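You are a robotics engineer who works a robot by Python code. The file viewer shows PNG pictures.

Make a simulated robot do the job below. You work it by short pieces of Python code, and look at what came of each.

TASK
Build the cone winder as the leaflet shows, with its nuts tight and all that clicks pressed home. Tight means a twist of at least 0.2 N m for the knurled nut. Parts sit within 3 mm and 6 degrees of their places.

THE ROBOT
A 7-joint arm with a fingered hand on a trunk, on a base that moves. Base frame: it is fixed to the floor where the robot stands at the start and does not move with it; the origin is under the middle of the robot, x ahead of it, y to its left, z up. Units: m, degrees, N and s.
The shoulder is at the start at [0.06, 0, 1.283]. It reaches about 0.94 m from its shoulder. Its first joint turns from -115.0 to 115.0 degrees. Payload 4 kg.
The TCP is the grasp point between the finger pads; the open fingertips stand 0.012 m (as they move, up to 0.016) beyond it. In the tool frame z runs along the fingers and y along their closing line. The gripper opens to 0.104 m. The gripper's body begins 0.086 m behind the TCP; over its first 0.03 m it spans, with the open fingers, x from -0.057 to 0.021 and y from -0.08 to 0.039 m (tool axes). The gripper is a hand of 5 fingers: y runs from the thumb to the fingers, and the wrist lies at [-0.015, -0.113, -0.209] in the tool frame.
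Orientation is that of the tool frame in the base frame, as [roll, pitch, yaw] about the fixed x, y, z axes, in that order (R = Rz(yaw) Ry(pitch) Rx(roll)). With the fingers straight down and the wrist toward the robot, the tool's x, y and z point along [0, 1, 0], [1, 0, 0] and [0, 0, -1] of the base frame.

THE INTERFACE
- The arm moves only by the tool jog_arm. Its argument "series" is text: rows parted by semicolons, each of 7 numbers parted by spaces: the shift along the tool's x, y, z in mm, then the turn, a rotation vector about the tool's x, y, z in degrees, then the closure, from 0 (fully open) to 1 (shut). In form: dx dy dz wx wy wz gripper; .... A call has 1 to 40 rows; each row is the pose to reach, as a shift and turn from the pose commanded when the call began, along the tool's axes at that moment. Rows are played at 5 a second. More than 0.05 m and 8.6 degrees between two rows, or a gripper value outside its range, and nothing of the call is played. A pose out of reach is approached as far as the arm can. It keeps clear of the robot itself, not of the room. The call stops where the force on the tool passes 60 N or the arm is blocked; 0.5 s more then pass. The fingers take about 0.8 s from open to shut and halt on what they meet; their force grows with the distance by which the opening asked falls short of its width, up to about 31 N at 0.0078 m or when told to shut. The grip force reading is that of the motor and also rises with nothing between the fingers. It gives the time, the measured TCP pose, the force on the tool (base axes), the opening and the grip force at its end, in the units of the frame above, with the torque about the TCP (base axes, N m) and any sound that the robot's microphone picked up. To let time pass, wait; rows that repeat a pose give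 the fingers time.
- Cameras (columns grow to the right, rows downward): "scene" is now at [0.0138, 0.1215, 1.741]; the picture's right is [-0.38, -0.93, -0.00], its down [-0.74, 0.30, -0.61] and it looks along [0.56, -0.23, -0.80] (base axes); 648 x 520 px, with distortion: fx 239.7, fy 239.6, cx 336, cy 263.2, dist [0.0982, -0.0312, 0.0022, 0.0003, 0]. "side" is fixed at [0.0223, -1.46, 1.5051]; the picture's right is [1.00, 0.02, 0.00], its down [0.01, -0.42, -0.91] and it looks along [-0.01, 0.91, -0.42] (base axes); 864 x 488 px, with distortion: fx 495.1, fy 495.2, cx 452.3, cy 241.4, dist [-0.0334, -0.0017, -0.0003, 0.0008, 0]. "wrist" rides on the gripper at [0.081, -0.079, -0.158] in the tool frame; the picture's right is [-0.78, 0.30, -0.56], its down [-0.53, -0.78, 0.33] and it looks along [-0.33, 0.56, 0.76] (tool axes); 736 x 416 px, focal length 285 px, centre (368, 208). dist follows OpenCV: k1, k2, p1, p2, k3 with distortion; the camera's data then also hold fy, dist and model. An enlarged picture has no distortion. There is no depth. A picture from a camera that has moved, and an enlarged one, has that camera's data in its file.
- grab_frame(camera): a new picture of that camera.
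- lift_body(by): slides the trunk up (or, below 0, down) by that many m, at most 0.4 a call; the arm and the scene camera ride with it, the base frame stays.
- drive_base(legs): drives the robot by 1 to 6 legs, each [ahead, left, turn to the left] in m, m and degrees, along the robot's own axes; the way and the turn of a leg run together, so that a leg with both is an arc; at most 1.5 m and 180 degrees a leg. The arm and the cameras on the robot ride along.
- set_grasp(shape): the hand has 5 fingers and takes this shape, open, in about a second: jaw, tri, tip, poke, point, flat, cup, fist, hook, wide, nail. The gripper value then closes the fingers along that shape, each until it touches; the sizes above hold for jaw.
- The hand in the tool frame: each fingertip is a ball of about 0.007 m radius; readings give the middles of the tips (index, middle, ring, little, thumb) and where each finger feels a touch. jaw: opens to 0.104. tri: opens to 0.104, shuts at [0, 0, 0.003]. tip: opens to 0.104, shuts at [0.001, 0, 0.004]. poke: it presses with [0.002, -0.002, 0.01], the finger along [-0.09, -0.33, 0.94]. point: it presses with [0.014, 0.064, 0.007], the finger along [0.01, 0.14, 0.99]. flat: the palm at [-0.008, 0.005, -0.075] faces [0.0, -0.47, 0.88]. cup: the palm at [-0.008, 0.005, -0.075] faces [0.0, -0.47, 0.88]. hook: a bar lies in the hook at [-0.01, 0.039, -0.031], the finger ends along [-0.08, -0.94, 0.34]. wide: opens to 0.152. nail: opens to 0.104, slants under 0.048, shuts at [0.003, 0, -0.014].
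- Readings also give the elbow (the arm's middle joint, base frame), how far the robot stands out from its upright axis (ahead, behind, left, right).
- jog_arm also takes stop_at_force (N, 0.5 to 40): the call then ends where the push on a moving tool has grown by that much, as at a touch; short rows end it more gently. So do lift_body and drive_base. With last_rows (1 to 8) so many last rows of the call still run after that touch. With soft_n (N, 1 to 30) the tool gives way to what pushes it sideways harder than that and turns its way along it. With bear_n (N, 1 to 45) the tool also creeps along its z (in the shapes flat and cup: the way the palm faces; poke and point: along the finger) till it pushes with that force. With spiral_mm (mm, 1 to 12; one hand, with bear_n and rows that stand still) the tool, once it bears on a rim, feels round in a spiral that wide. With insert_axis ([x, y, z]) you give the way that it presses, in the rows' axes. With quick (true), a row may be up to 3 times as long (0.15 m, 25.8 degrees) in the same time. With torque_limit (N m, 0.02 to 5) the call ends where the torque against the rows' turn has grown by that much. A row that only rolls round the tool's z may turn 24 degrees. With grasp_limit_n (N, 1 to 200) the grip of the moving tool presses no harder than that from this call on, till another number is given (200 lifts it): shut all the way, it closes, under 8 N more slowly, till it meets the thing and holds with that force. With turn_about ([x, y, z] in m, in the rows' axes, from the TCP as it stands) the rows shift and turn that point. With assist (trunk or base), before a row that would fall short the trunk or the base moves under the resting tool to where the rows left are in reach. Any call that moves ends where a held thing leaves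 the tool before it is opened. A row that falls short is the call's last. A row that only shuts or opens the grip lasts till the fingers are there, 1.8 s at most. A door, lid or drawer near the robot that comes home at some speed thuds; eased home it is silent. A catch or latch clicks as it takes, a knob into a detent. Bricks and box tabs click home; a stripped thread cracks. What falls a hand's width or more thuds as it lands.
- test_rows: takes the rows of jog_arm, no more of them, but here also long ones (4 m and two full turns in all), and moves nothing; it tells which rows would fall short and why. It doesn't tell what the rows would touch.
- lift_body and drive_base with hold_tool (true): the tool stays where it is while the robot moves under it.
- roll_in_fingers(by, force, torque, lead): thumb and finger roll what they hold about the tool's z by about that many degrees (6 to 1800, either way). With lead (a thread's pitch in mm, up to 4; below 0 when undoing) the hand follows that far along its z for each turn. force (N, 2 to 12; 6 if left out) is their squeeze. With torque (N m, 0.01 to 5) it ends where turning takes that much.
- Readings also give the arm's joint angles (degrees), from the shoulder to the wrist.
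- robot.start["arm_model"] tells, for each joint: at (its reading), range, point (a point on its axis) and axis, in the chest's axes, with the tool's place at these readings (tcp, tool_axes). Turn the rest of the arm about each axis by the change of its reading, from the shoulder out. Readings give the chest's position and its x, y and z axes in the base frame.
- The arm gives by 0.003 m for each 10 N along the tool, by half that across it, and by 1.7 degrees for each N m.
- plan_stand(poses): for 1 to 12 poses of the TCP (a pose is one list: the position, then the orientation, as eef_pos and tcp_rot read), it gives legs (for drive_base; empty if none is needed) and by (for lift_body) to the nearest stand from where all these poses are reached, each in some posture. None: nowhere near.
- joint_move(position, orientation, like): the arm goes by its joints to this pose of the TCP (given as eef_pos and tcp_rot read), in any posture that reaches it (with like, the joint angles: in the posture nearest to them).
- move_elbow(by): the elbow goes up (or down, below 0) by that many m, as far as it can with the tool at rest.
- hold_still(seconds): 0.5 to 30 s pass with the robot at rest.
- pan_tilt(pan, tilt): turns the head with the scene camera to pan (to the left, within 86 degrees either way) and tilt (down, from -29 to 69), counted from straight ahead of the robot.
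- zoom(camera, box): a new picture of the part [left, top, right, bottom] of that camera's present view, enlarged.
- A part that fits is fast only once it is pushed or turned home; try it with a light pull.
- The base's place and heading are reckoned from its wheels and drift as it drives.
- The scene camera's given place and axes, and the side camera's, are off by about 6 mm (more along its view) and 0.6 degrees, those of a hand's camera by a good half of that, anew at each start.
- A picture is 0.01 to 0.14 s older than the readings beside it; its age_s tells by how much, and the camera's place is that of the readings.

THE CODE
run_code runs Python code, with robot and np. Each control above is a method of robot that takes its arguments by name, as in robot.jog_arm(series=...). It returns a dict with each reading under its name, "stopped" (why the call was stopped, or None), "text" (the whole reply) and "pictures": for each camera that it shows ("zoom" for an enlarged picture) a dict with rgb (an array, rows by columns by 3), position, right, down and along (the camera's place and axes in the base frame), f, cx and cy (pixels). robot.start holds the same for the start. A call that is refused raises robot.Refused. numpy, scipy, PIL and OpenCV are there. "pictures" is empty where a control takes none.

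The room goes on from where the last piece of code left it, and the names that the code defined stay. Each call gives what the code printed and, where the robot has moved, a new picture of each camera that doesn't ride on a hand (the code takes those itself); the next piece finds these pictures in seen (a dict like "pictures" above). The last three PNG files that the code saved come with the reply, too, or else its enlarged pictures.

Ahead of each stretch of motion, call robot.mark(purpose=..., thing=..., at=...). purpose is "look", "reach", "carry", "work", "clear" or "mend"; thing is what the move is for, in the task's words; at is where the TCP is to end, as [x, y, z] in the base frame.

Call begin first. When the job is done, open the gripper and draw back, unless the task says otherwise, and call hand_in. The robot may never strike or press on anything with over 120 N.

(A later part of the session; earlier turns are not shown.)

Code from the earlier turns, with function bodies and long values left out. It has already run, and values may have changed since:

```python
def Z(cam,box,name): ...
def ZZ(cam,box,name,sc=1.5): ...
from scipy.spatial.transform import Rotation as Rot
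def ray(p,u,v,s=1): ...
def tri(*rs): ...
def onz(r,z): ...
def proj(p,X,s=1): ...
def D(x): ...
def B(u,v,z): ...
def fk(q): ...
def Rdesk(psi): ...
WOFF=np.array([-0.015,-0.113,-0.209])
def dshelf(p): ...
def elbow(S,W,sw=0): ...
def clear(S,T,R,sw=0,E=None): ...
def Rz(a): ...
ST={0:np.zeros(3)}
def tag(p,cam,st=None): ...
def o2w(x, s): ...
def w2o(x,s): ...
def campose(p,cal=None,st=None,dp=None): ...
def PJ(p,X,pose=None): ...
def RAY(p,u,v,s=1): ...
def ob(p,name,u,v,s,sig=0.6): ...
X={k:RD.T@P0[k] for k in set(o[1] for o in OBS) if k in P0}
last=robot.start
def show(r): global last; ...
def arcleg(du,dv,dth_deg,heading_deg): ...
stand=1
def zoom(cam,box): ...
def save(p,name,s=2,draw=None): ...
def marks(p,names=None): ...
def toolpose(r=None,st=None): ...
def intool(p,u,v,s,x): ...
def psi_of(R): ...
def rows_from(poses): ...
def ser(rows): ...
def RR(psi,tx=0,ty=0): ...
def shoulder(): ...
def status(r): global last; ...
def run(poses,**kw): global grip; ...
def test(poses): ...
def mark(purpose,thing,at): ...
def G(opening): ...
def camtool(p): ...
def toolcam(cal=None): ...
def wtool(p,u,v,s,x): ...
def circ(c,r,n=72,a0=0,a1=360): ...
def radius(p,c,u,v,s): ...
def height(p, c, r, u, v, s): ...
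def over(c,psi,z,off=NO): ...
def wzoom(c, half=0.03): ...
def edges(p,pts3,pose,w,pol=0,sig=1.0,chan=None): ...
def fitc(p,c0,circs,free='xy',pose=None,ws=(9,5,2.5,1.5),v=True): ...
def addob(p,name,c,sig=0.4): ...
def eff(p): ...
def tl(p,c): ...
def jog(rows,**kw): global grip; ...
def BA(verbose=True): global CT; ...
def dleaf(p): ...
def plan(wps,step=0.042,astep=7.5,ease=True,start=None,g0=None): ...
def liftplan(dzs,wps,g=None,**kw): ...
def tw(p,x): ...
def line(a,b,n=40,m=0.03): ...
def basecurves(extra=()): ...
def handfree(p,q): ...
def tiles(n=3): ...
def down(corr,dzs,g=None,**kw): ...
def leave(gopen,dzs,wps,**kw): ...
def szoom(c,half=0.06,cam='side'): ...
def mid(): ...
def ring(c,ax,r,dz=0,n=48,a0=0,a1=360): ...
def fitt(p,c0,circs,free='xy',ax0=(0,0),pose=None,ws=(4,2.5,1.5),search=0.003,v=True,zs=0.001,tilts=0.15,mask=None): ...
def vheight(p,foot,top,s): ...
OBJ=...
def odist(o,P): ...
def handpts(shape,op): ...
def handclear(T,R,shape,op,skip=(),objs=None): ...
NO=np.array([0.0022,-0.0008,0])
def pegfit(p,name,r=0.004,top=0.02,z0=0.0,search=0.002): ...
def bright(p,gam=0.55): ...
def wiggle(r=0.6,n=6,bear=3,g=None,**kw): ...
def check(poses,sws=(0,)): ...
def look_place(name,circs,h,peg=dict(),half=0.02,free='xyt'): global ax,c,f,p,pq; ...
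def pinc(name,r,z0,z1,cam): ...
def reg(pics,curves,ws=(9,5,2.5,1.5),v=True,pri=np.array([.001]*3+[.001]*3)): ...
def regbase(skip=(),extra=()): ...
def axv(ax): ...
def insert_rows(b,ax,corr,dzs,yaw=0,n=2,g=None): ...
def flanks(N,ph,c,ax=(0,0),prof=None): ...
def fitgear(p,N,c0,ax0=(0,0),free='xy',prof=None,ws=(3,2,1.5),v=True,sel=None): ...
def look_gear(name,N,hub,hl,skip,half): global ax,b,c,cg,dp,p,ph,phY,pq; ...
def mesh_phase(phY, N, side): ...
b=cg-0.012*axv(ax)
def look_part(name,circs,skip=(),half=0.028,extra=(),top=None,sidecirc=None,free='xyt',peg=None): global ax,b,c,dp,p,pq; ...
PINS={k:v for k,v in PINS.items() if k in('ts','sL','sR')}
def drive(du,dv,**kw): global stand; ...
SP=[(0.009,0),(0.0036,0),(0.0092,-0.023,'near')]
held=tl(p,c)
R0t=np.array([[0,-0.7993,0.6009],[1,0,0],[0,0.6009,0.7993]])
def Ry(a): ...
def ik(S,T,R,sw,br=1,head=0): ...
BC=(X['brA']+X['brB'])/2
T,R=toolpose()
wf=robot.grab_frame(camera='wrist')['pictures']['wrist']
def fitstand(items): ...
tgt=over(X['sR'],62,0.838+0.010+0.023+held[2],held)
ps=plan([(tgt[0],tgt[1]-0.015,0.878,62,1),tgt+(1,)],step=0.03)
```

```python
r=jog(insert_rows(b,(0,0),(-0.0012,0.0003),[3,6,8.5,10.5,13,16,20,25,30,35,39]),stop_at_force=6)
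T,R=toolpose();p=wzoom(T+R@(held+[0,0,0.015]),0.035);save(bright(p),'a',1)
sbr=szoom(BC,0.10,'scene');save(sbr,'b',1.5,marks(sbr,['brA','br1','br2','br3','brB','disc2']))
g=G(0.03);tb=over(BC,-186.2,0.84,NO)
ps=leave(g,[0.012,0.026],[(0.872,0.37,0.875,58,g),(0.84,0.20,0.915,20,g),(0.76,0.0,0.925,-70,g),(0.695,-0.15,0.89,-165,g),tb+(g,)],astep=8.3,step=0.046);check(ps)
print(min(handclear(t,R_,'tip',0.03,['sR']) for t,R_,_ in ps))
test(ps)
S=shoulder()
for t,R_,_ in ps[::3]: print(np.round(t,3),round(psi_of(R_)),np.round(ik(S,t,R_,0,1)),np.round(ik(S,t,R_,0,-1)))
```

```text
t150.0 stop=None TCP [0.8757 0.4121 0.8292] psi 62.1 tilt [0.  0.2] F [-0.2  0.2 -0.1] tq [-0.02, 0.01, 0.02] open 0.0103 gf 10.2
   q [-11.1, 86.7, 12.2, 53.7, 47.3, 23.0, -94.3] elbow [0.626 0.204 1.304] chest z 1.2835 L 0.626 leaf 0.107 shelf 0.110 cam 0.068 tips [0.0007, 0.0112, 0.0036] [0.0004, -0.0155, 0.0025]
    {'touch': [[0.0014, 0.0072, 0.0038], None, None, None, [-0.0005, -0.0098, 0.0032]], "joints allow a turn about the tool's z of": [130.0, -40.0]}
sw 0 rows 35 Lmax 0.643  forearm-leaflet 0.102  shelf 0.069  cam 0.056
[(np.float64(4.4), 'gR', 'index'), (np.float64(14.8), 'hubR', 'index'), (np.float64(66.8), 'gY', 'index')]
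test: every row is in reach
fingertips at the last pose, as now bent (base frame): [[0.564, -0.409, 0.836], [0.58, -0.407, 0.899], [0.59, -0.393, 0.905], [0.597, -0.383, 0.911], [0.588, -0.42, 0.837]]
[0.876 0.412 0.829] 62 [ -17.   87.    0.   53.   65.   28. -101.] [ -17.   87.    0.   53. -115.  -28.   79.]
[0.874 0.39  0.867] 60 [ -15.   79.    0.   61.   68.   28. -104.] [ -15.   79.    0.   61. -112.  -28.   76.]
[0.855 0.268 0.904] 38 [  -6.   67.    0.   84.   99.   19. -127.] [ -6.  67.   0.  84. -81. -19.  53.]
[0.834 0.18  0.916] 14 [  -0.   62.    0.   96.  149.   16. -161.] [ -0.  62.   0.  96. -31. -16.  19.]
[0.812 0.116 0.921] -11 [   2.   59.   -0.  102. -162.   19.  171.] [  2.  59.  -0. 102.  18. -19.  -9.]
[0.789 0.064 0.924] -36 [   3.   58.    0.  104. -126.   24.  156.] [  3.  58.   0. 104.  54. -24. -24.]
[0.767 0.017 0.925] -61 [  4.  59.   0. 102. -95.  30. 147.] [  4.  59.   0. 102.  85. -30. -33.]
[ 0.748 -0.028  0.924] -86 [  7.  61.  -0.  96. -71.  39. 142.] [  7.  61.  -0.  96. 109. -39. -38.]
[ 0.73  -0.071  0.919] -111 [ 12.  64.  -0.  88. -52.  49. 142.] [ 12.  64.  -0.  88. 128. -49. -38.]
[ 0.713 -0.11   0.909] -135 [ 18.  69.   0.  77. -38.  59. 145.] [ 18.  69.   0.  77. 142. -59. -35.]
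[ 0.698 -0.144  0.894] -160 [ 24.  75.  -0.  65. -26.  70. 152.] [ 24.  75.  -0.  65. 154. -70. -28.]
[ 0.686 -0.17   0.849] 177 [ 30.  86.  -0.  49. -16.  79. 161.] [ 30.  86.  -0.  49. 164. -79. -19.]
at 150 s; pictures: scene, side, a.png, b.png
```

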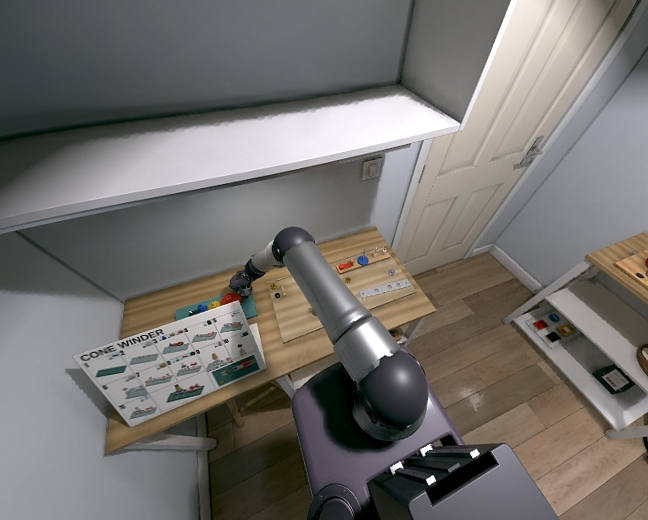

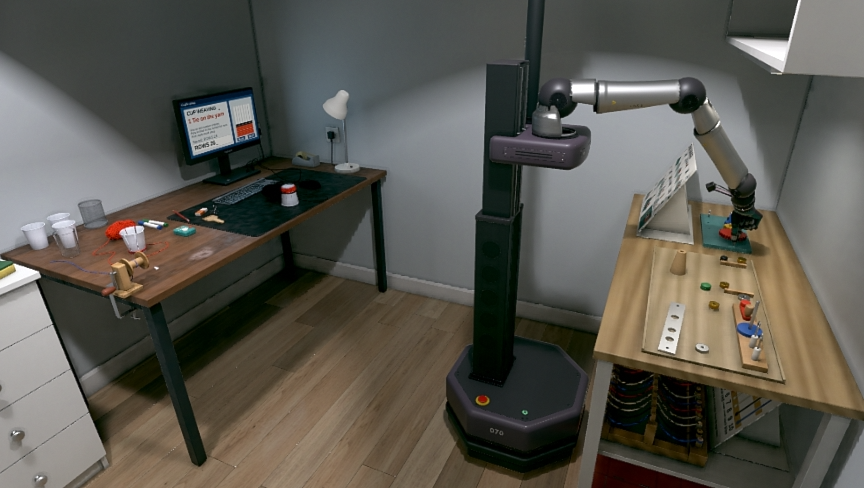

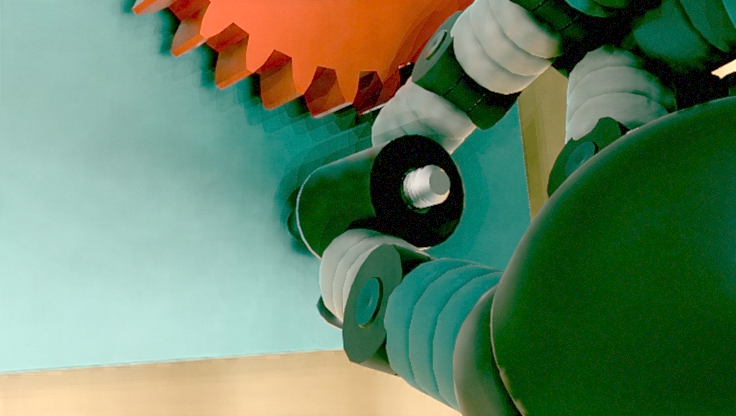

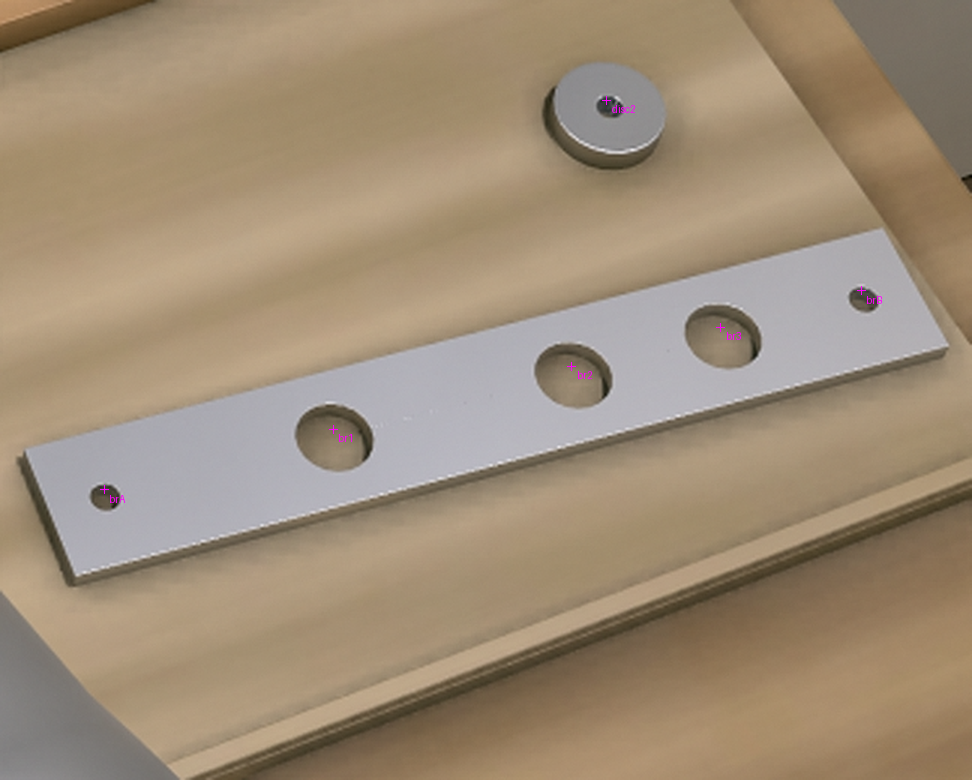

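```python
def rows_from(poses):
    T,R=toolpose();out=[];prev=np.zeros(3)
    for t,Rr,g in poses:
        d=R.T@(t-T)*1000;wv=np.degrees(Rot.from_matrix(R.T@Rr).as_rotvec());n=np.linalg.norm(wv)
        if n>90:
            alt=wv*(n-360)/n
            if np.linalg.norm(alt-prev)<np.linalg.norm(wv-prev): wv=alt
        prev=wv;out.append(np.r_[d,wv,g])
    return out
tb=over(BC,-186.2,0.835,NO)
ps=leave(g,[0.012,0.026],[(0.872,0.37,0.875,58,g),(0.84,0.20,0.915,20,g),(0.76,0.0,0.925,-70,g),(0.695,-0.15,0.885,-165,g),tb+(g,)],astep=8.2,step=0.046);test(ps)
mark('reach','bridge',tb);run(ps)
status(robot.set_grasp(shape='nail'));grip=0.0
wf=robot.grab_frame(camera='wrist')['pictures']['wrist'];tag(wf,'wrist');save(wf,'a',2,marks(wf,['brA','br1','br2','br3','brB','disc2','cone']))
```

```text
test: every row is in reach
fingertips at the last pose, as now bent (base frame): [[0.564, -0.409, 0.831], [0.58, -0.407, 0.894], [0.59, -0.393, 0.9], [0.597, -0.383, 0.906], [0.588, -0.42, 0.832]]
t159.2 stop=None TCP [ 0.6835 -0.1706  0.8358] psi 173.8 tilt [0.4 0.1] F [ 0.1 -0.2 -0.3] tq [0.03, 0.01, 0.0] open 0.0283 gf 0.1
   q [53.1, 101.1, 60.9, 47.9, 102.1, -97.7, 0.9] elbow [ 0.49  -0.137  1.216] chest z 1.2828 L 0.639 leaf 0.518 shelf 0.242 cam 0.667 tips [0.0001, 0.0214, 0.0036] [0.0004, -0.023, 0.0031]
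    {"joints allow a turn about the tool's z of": [160.0, -340.0]}
t160.1 stop=None TCP [ 0.6837 -0.1704  0.8359] psi 173.6 tilt [0.3 0.2] F [-0.4  0.6 -0.2] tq [0.0, 0.02, -0.02] open 0.099 gf 0.0
   q [53.1, 101.1, 60.9, 47.9, 102.1, -97.7, 0.9] elbow [ 0.49  -0.137  1.216] chest z 1.2828 L 0.639 leaf 0.518 shelf 0.242 cam 0.667 tips [0.0001, 0.0574, 0.0031] [-0.0003, -0.0588, 0.0024]
at 160 s; pictures: scene, side, a.png
```

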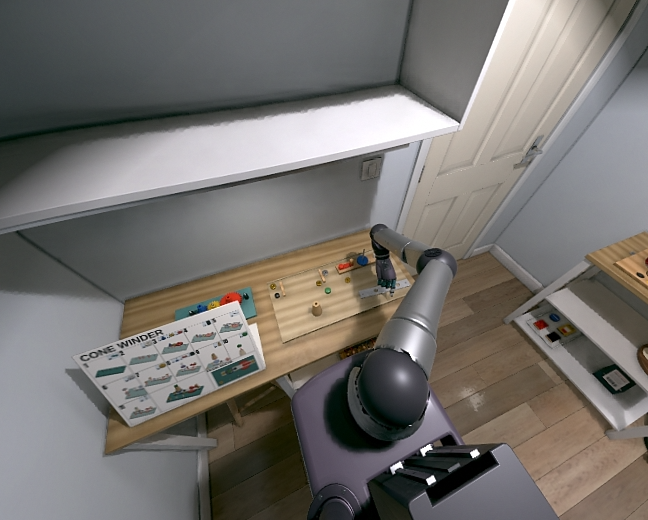

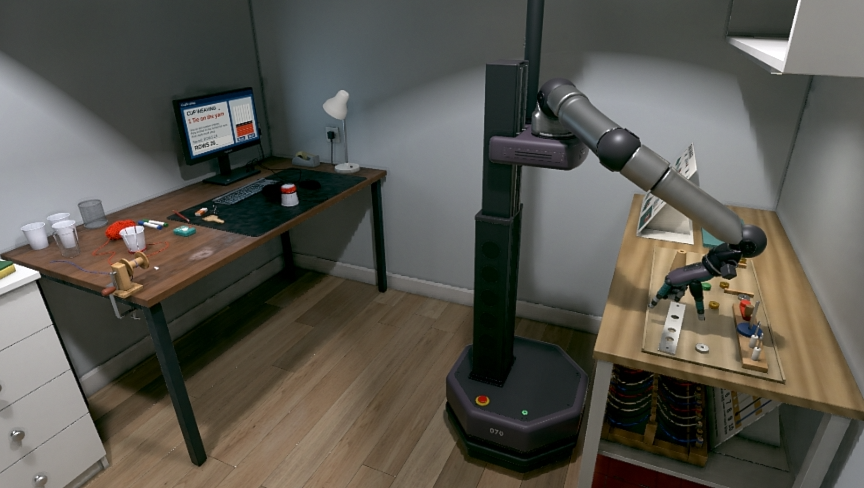

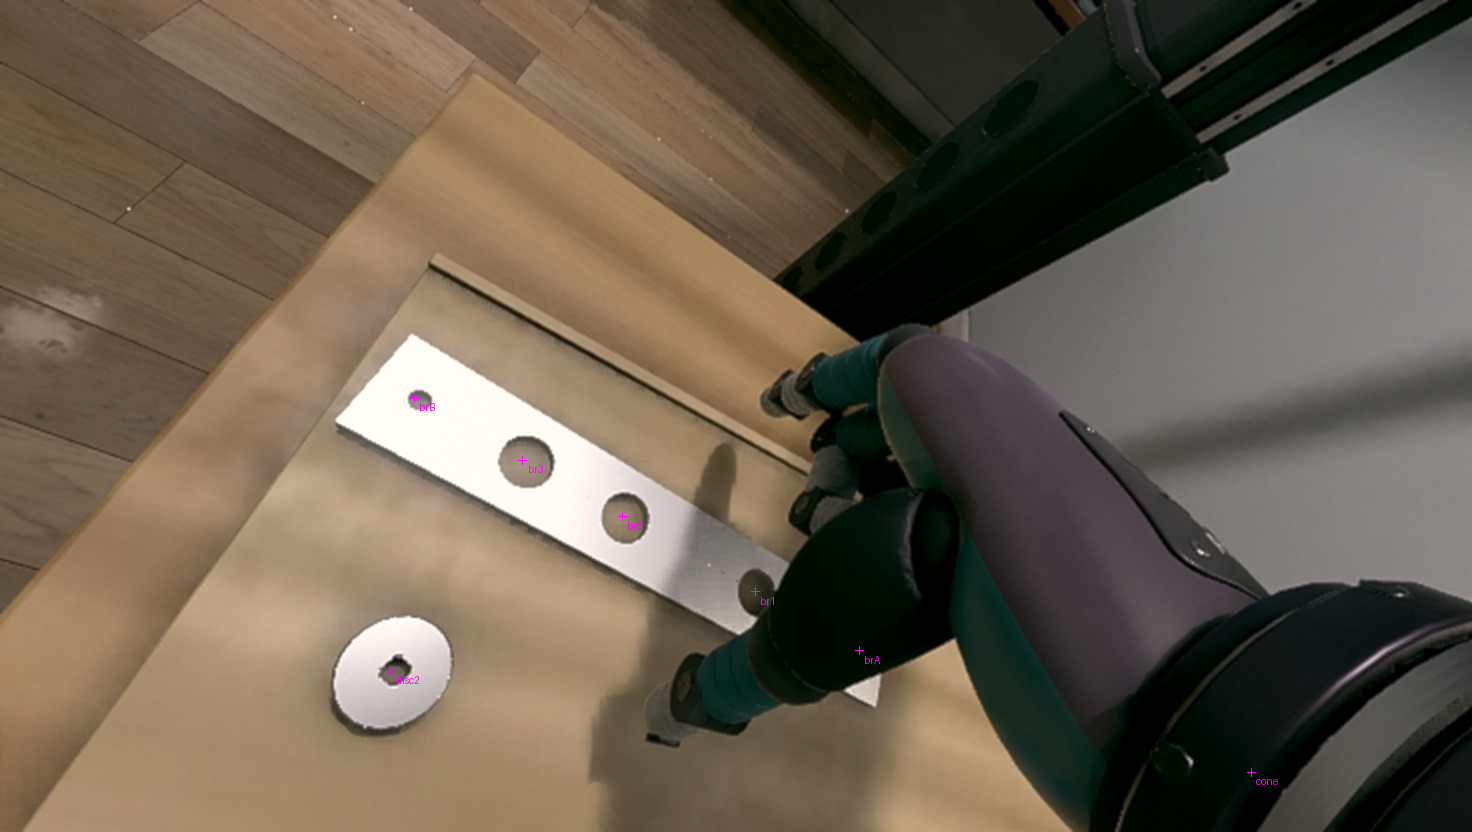

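```python
BH=[(-0.105,0.0036),(-0.043,0.0098),(0.023,0.0098),(0.065,0.0098),(0.105,0.0036)]   # along the bridge from end A, radius
BW=0.018;BL=0.120
def bcurves(x,dims=None):
    """x: centre of top face (3), yaw of A->B, roll about the long axis, pitch"""
    rs,rb,bw,bl=dims if dims is not None else (BH[0][1],BH[1][1],BW,BL)
    Rb=Rz(x[3])@Rot.from_rotvec([x[4],x[5],0]).as_matrix()
    cs=[circ([s,0,0],rs if r<0.005 else rb,24 if r<0.005 else 40) for s,r in BH]
    cs+=[line([-bl,sg*bw,0],[bl,sg*bw,0],80,0.01) for sg in(1,-1)]+[line([sg*bl,-bw,0],[sg*bl,bw,0],16,0.06) for sg in(1,-1)]
    return [c_@Rb.T+x[:3] for c_ in cs],Rb
def fitbridge(pics,x0,free=(0,1,3),ws=(10,5,2.5,1.5),dims=False,v=True,hand=True):
    x=np.array(x0,float);dm=np.array([BH[0][1],BH[1][1],BW,BL]);free=list(free);poses=[campose(p_) for p_ in pics]
    pri=np.array([.005,.005,.002,.1,.1,.1])
    for w_ in ws:
        cs,_=bcurves(x,dm);E=[]
        for p_,pose in zip(pics,poses):
            for i,cv_ in enumerate(cs):
                e=edges(p_,cv_,pose,w_);ok=e[2]&(e[3]>0.2)
                if hand and p_['cam']=='wrist': ok&=handfree(p_,e[0])
                if ok.sum()>2: E.append((p_,pose,i,ok,e[0][ok],e[1][ok]))
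        def un(y):
            xx=x.copy();xx[free]+=y[:len(free)];return xx,dm+(y[len(free):] if dims else 0)
        def res(y):
            xx,dd=un(y);cs,_=bcurves(xx,dd)
            return np.r_[np.concatenate([np.sum((PJ(p_,cs[i][ok],pose)-q)*n,1) for p_,pose,i,ok,q,n in E]),(xx-x0)/pri]
        s=least_squares(res,np.zeros(len(free)+4*dims),x_scale=1e-4,loss='cauchy',f_scale=max(0.5,w_/5));x,dm=un(s.x)
    e=s.fun[:-6]
    if v: print('bridge',x[:3],'yaw roll pitch',np.round(np.degrees(x[3:]),2),'dims',dm,'n',len(e),'inl',int((np.abs(e)<0.8).sum()))
    for p_ in pics: p_['draw']=[(PJ(p_,cv_),(0,255,0)) for cv_ in bcurves(x,dm)[0]]
    return x,dm
bx0=np.r_[BC,np.arctan2(*(X['brB']-X['brA'])[[1,0]]),0,0]
b1=zoom('wrist',[160,160,320,250]);b2=zoom('wrist',[260,225,420,315])
bx,dm=fitbridge([b1,b2],bx0,dims=True);save(b1,'a',1.5,b1['draw']);save(b2,'b',1.5,b2['draw'])
print(tl(b1,bx[:3]),psi_of(eff(b1)[1]))
```

```text
bridge [ 0.6854 -0.1732  0.7926] yaw roll pitch [-96.36   0.     0.  ] dims [0.0039 0.0098 0.0188 0.1261] n 196 inl 180
[ 0.0016 -0.0002  0.0423] 173.71953884696148
at 160 s; pictures: a.png, b.png
```

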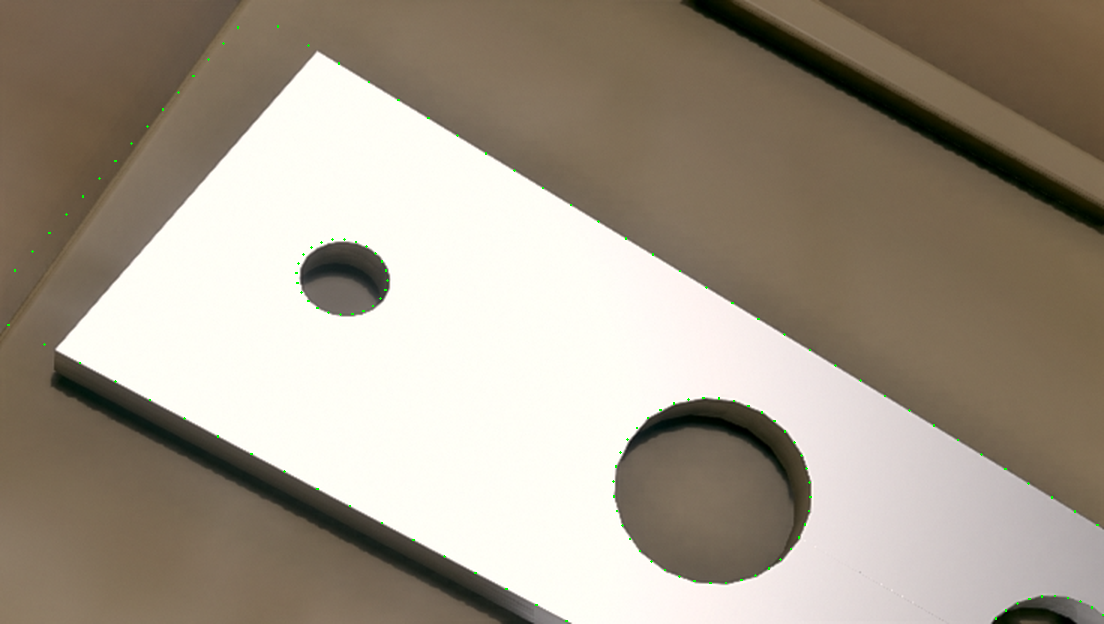

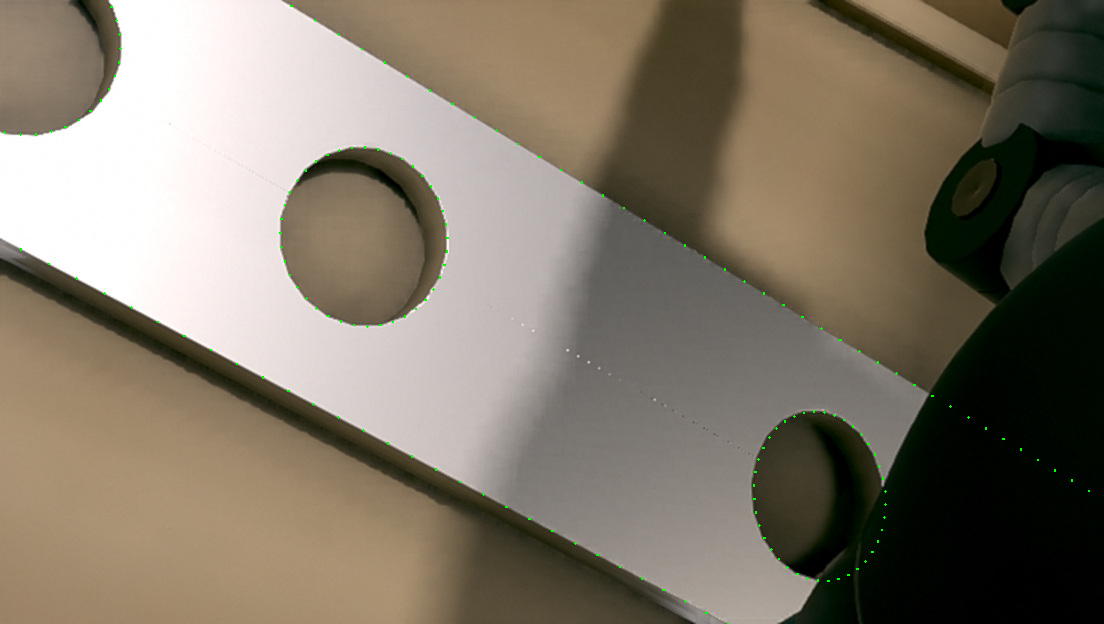

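```python
BH=[(-0.105,0.00385),(-0.043,0.0098),(0.023,0.0098),(0.065,0.0098),(0.105,0.00385)];BW=0.0188;BL=0.1185
bx,dm=fitbridge([b1,b2],np.r_[bx[:4],0,0],dims=True)
BL=dm[3]
h0=tl(b1,bx[:3]);d=(h0-np.array([0.0032,-0.0008,0]))*1000;g=G(0.046);print(d)
jog([[d[0],d[1],z,0,0,0,g] for z in (4,12,24,35,41)],grasp_limit_n=9)
b1=zoom('wrist',[200,160,360,250]);b2=zoom('wrist',[290,205,450,325])
bx,dm=fitbridge([b1,b2],bx);print(tl(b1,bx[:3]),mid());save(b2,'a',1.2,b2['draw'])
pq=szoom(BC+[0,0,0.02],0.05);save(pq,'b',1.2)
```

```text
bridge [ 0.6854 -0.1732  0.7926] yaw roll pitch [-96.35   0.     0.  ] dims [0.0039 0.0098 0.0188 0.1196] n 214 inl 200
[-1.5715  0.5645 42.3292]
t161.6 stop=None TCP [ 0.6834 -0.1703  0.7948] psi 173.8 tilt [0.4 0.1] F [-0.3  0.1  0.1] tq [0.06, -0.02, 0.01] open 0.0396 gf 0.1
   q [50.2, 105.8, 59.9, 41.1, 101.2, -95.0, -1.8] elbow [ 0.503 -0.123  1.189] chest z 1.2828 L 0.655 leaf 0.508 shelf 0.265 cam 0.669 tips [0.0023, 0.0251, -0.0144] [0.0014, -0.025, -0.0145]
    {"joints allow a turn about the tool's z of": [160.0, -340.0]}
bridge [ 0.6843 -0.1717  0.7926] yaw roll pitch [-96.4   0.    0. ] dims [0.0039 0.0098 0.0188 0.1196] n 165 inl 131
[ 0.0022 -0.0007  0.0023] [ 0.0019  0.     -0.0145]
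at 162 s; pictures: scene, side, a.png, b.png
```

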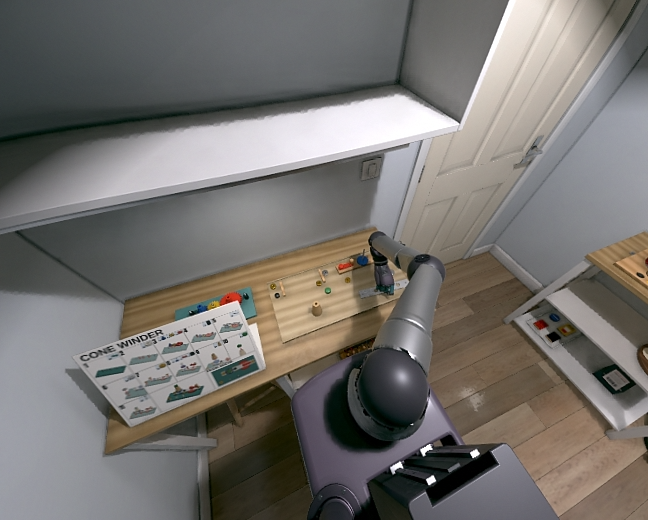

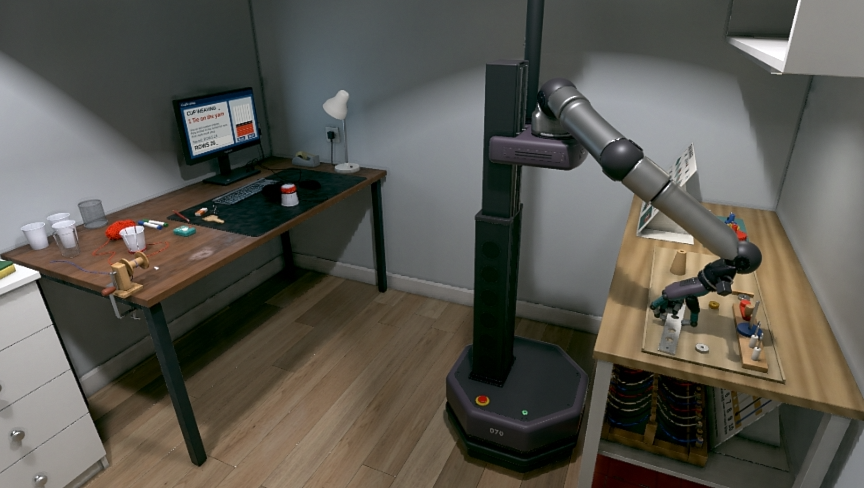

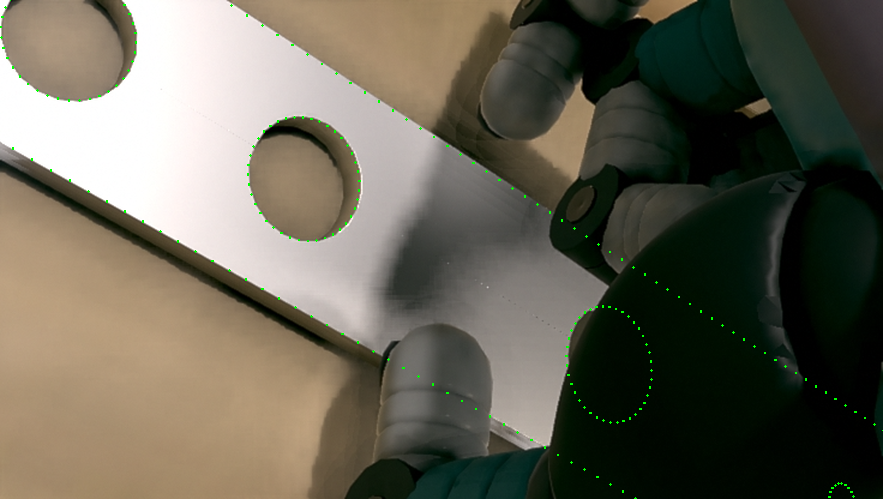

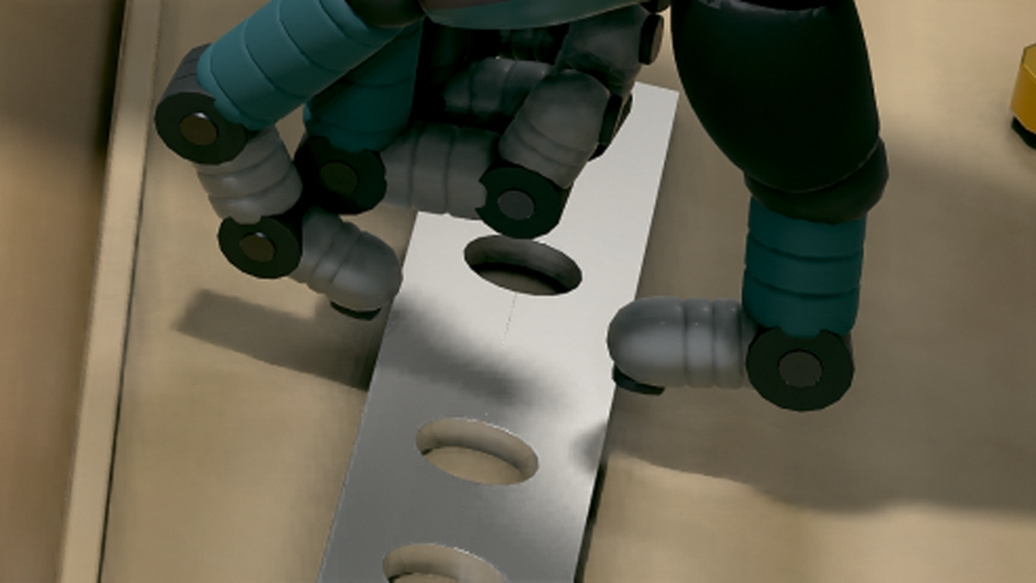

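```python
print({k:v for k,v in last.items() if k not in('pictures','text')})
wf=robot.grab_frame(camera='wrist')['pictures']['wrist'];tag(wf,'wrist')
save(wf,'w.png',2)
```

```text
{'stopped': None, 'clock': 161.6, 'eef_pos': [0.5755, -0.4114, 0.7948], 'tcp_rot': [-179.6, -0.1, -117.7], 'contact_force': [-0.2, 0.2, 0.1], 'torque': [0.06, -0.02, 0.01], 'opening': 0.0396, 'gripper_force': 0.1, 'shape': 'nail', 'fingertips': [[0.0023, 0.0251, -0.0144], [-0.0094, -0.0028, -0.0513], [-0.0248, -0.0065, -0.0598], [-0.0367, -0.007, -0.0649], [0.0014, -0.025, -0.0145]], 'joint angles': [50.2, 105.8, 59.9, 41.1, 101.2, -95.0, -1.8], 'elbow': [0.4245, -0.3011, 1.1887], "joints allow a turn about the tool's z of": [160.0, -340.0], 'trunk travel left (down, up)': [-0.864, 0.126], 'robot x, y, heading': [0.2581, 0.0431, -21.5], 'stands out': [0.631, 0.276, 0.276, 0.348], 'chest position': [0.2614, 0.0392, 1.2828], 'chest axes': [[0.9301, -0.3672, -0.0016], [0.3672, 0.9301, 0.0008], [0.0012, -0.0013, 1.0]], 'head pan, tilt': [-22.3, 52.6]}
at 162 s; pictures: w.png.png
```

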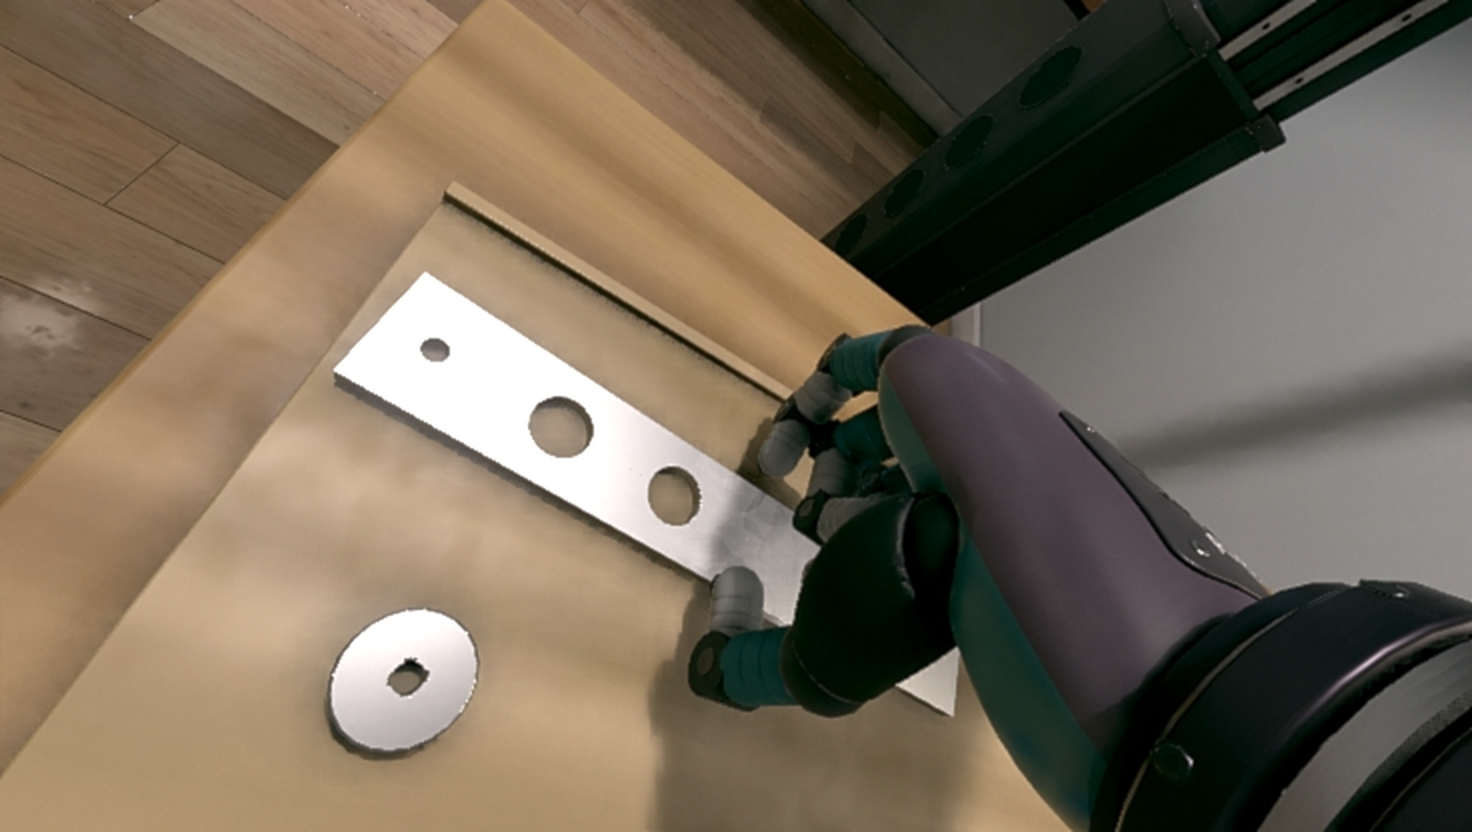

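```python
mark('reach','bridge',(0.683,-0.170,0.782))
r=jog([[-1,0,1,0,0,0,G(0.053)]])
print(r['fingertips'])
wf=robot.grab_frame(camera='wrist')['pictures']['wrist'];tag(wf,'wrist')
p=wzoom(np.array([0.6845,-0.172,0.7926]),70);save(p,'w',1)
```

```text
t162.3 stop=None TCP [ 0.6843 -0.1702  0.793 ] psi 173.8 tilt [0.4 0.1] F [ 0.6  0.7 -0.4] tq [-0.01, -0.01, 0.0] open 0.0531 gf 0.1
   q [50.0, 105.9, 59.9, 40.9, 101.2, -95.0, -1.8] elbow [ 0.5   -0.122  1.188] chest z 1.2828 L 0.656 leaf 0.507 shelf 0.267 cam 0.669 tips [-0.0001, 0.0327, -0.0103] [-0.0001, -0.0335, -0.0111]
    {"joints allow a turn about the tool's z of": [160.0, -340.0]}
[[-0.0001, 0.0327, -0.0103], [-0.0082, -0.0042, -0.0469], [-0.025, -0.0069, -0.0561], [-0.0359, -0.0095, -0.0615], [-0.0001, -0.0335, -0.0111]]
Traceback (most recent call last):
  File "code82", line 5, in <module>
    p=wzoom(np.array([0.6845,-0.172,0.7926]),70);save(p,'w',1)
  File "code23", line 11, in wzoom
    return zoom('wrist',[q[0]-ww,q[1]-hh,q[0]+ww,q[1]+hh])
  File "code16", line 6, in zoom
    p=robot.zoom(camera=cam,box=[float(b) for b in box])['pictures']['zoom'];tag(p,cam)
      ~~~~~~~~~~^^^^^^^^^^^^^^^^^^^^^^^^^^^^^^^^^^^^^^^^
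Refused: -366487.1648829891 is not a number from 0 to 736
at 162 s; pictures: scene, side
```

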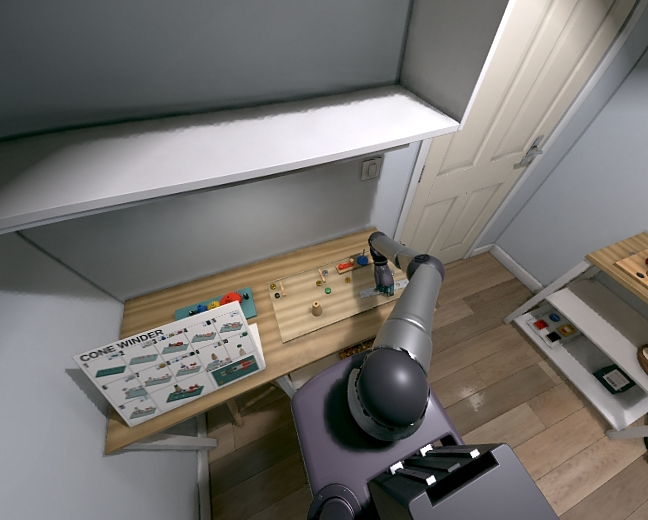

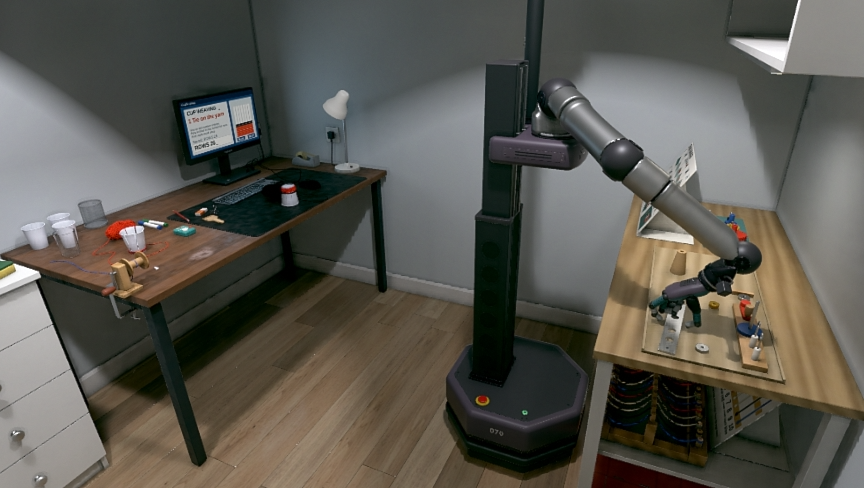

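```python
r=jog([[0,0,3,0,0,0,G(0.0487)]],stop_at_force=4)
print(r['fingertips'])
wf=robot.grab_frame(camera='wrist')['pictures']['wrist'];tag(wf,'wrist')
p=wzoom(np.array([0.6845,-0.172,0.7926]),0.07);save(p,'w',1)
```

```text
t163.2 stop=None TCP [ 0.6829 -0.1695  0.7901] psi 173.8 tilt [0.4 0.1] F [-0.9 -0.2 -0.7] tq [-0.01, 0.0, -0.02] open 0.0421 gf 0.0
   q [49.9, 106.2, 59.8, 40.6, 101.1, -94.7, -1.9] elbow [ 0.501 -0.124  1.186] chest z 1.2828 L 0.656 leaf 0.508 shelf 0.268 cam 0.669 tips [0.0009, 0.0251, -0.0118] [0.0012, -0.0268, -0.0116]
    {"joints allow a turn about the tool's z of": [30.0, -340.0]}
[[0.0009, 0.0251, -0.0118], [-0.0091, -0.0036, -0.051], [-0.0249, -0.0062, -0.0591], [-0.0359, -0.008, -0.0652], [0.0012, -0.0268, -0.0116]]
at 163 s; pictures: scene, side, w.png
```

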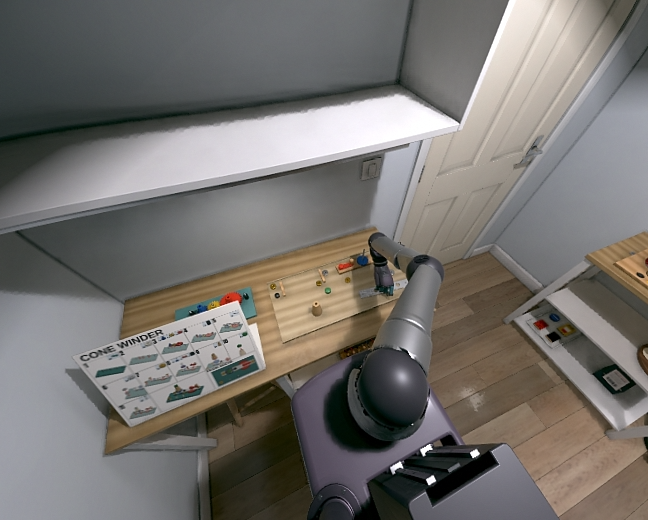

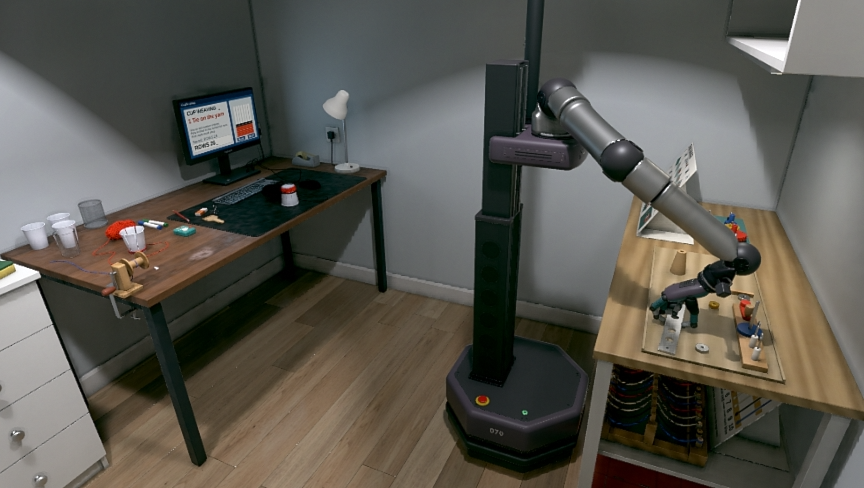

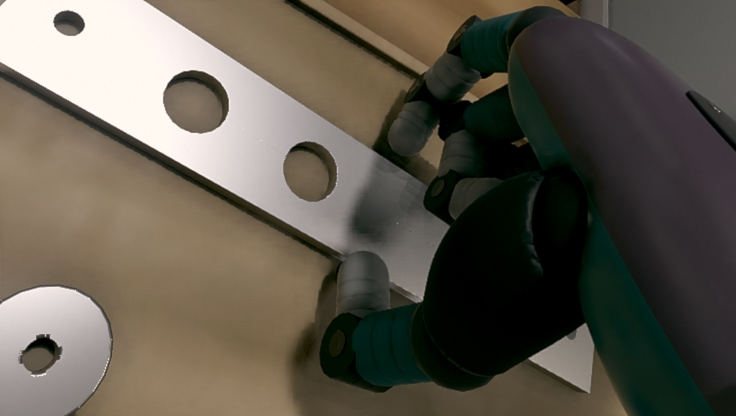

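```python
x,dm=fitbridge([p,wf],bx)
T,R=toolpose()
print(tl(p,x[:3]), 'yaw rel',np.degrees(x[3])-psi_of(R))
ft=np.array(last['fingertips'])
for k in (0,4):
    p['draw'].append((PJ(p,np.array([tw(p,ft[k]+0.007*np.array([np.cos(a),np.sin(a),0])) for a in np.linspace(0,2*np.pi,30)])),(255,0,0)))
save(p,'w',2,p['draw'])
s=szoom(x[:3],0.06,'side');save(s,'s',1.5)
```

```text
bridge [ 0.6843 -0.1732  0.7926] yaw roll pitch [-96.41   0.     0.  ] dims [0.0039 0.0098 0.0188 0.1196] n 296 inl 284
[ 0.0035 -0.0019 -0.0039] yaw rel -270.2165328206251
at 163 s; pictures: w.png, s.png
```

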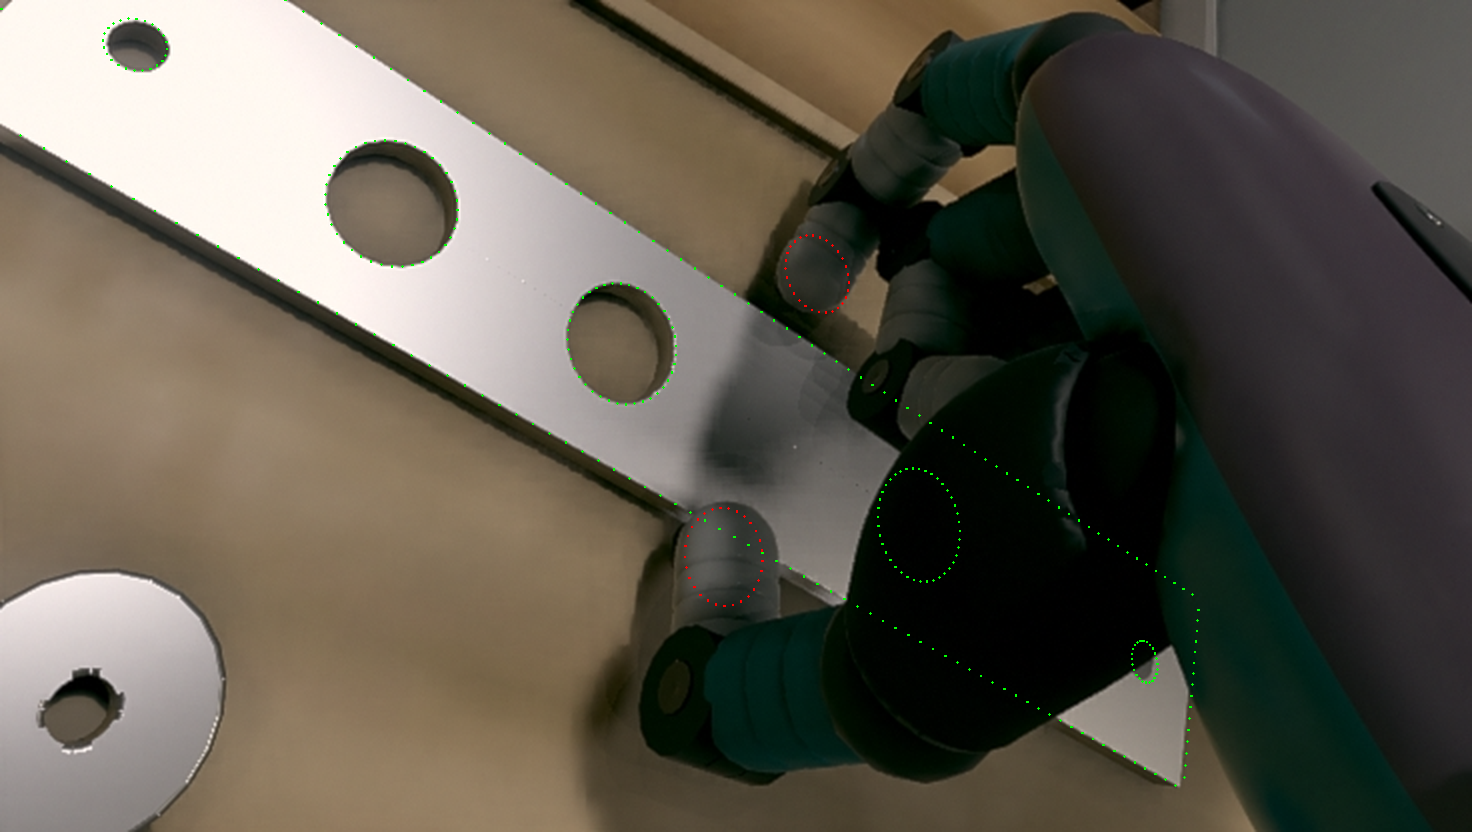

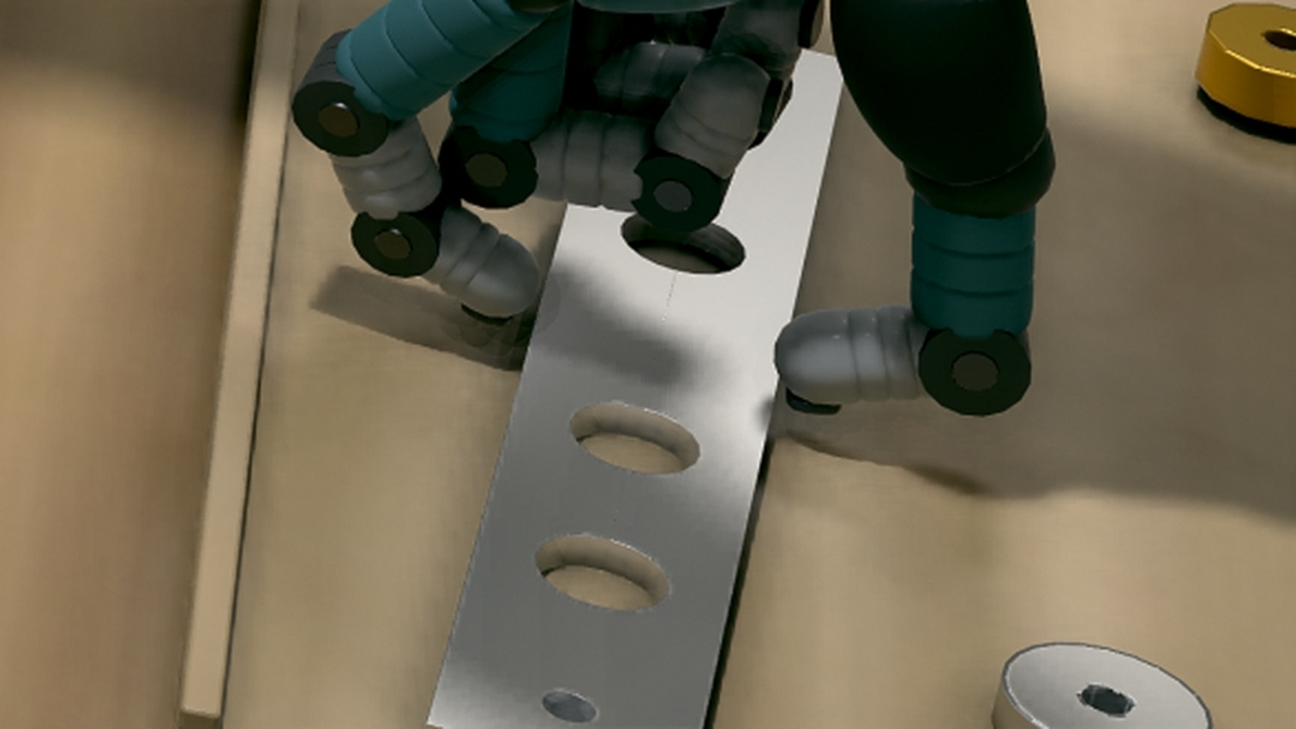

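```python
g=grip
r=jog([[0,0,2,0,0,0,g],[0,0,3.5,0,0,0,g],[0,0,3.5,0,0,0,g],[0,0,3.5,0,0,0,g]],bear_n=3)
print(r['fingertips'])
s=szoom(x[:3],0.04,'side');save(s,'s',1.5)
```

```text
t164.5 stop=None TCP [ 0.6819 -0.1699  0.7837] psi 173.8 tilt [ 0.3 -0. ] F [-0.2  0.3  0.7] tq [-0.01, 0.01, -0.05] open 0.0495 gf 0.0
   q [49.2, 107.1, 59.7, 38.9, 101.0, -94.4, -2.6] elbow [ 0.501 -0.118  1.18 ] chest z 1.2828 L 0.659 leaf 0.505 shelf 0.273 cam 0.670 tips [0.0011, 0.0311, -0.0132] [0.0012, -0.0317, -0.0141]
    {'mean force': [-0.27, -0.09, -0.08], 'touch': [[0.0039, 0.028, -0.0048], None, None, None, None], "joints allow a turn about the tool's z of": [10.0, -330.0]}
[[0.0011, 0.0311, -0.0132], [-0.0095, -0.0042, -0.0468], [-0.0256, -0.0075, -0.0551], [-0.0358, -0.0075, -0.0615], [0.0012, -0.0317, -0.0141]]
at 165 s; pictures: scene, side, s.png
```

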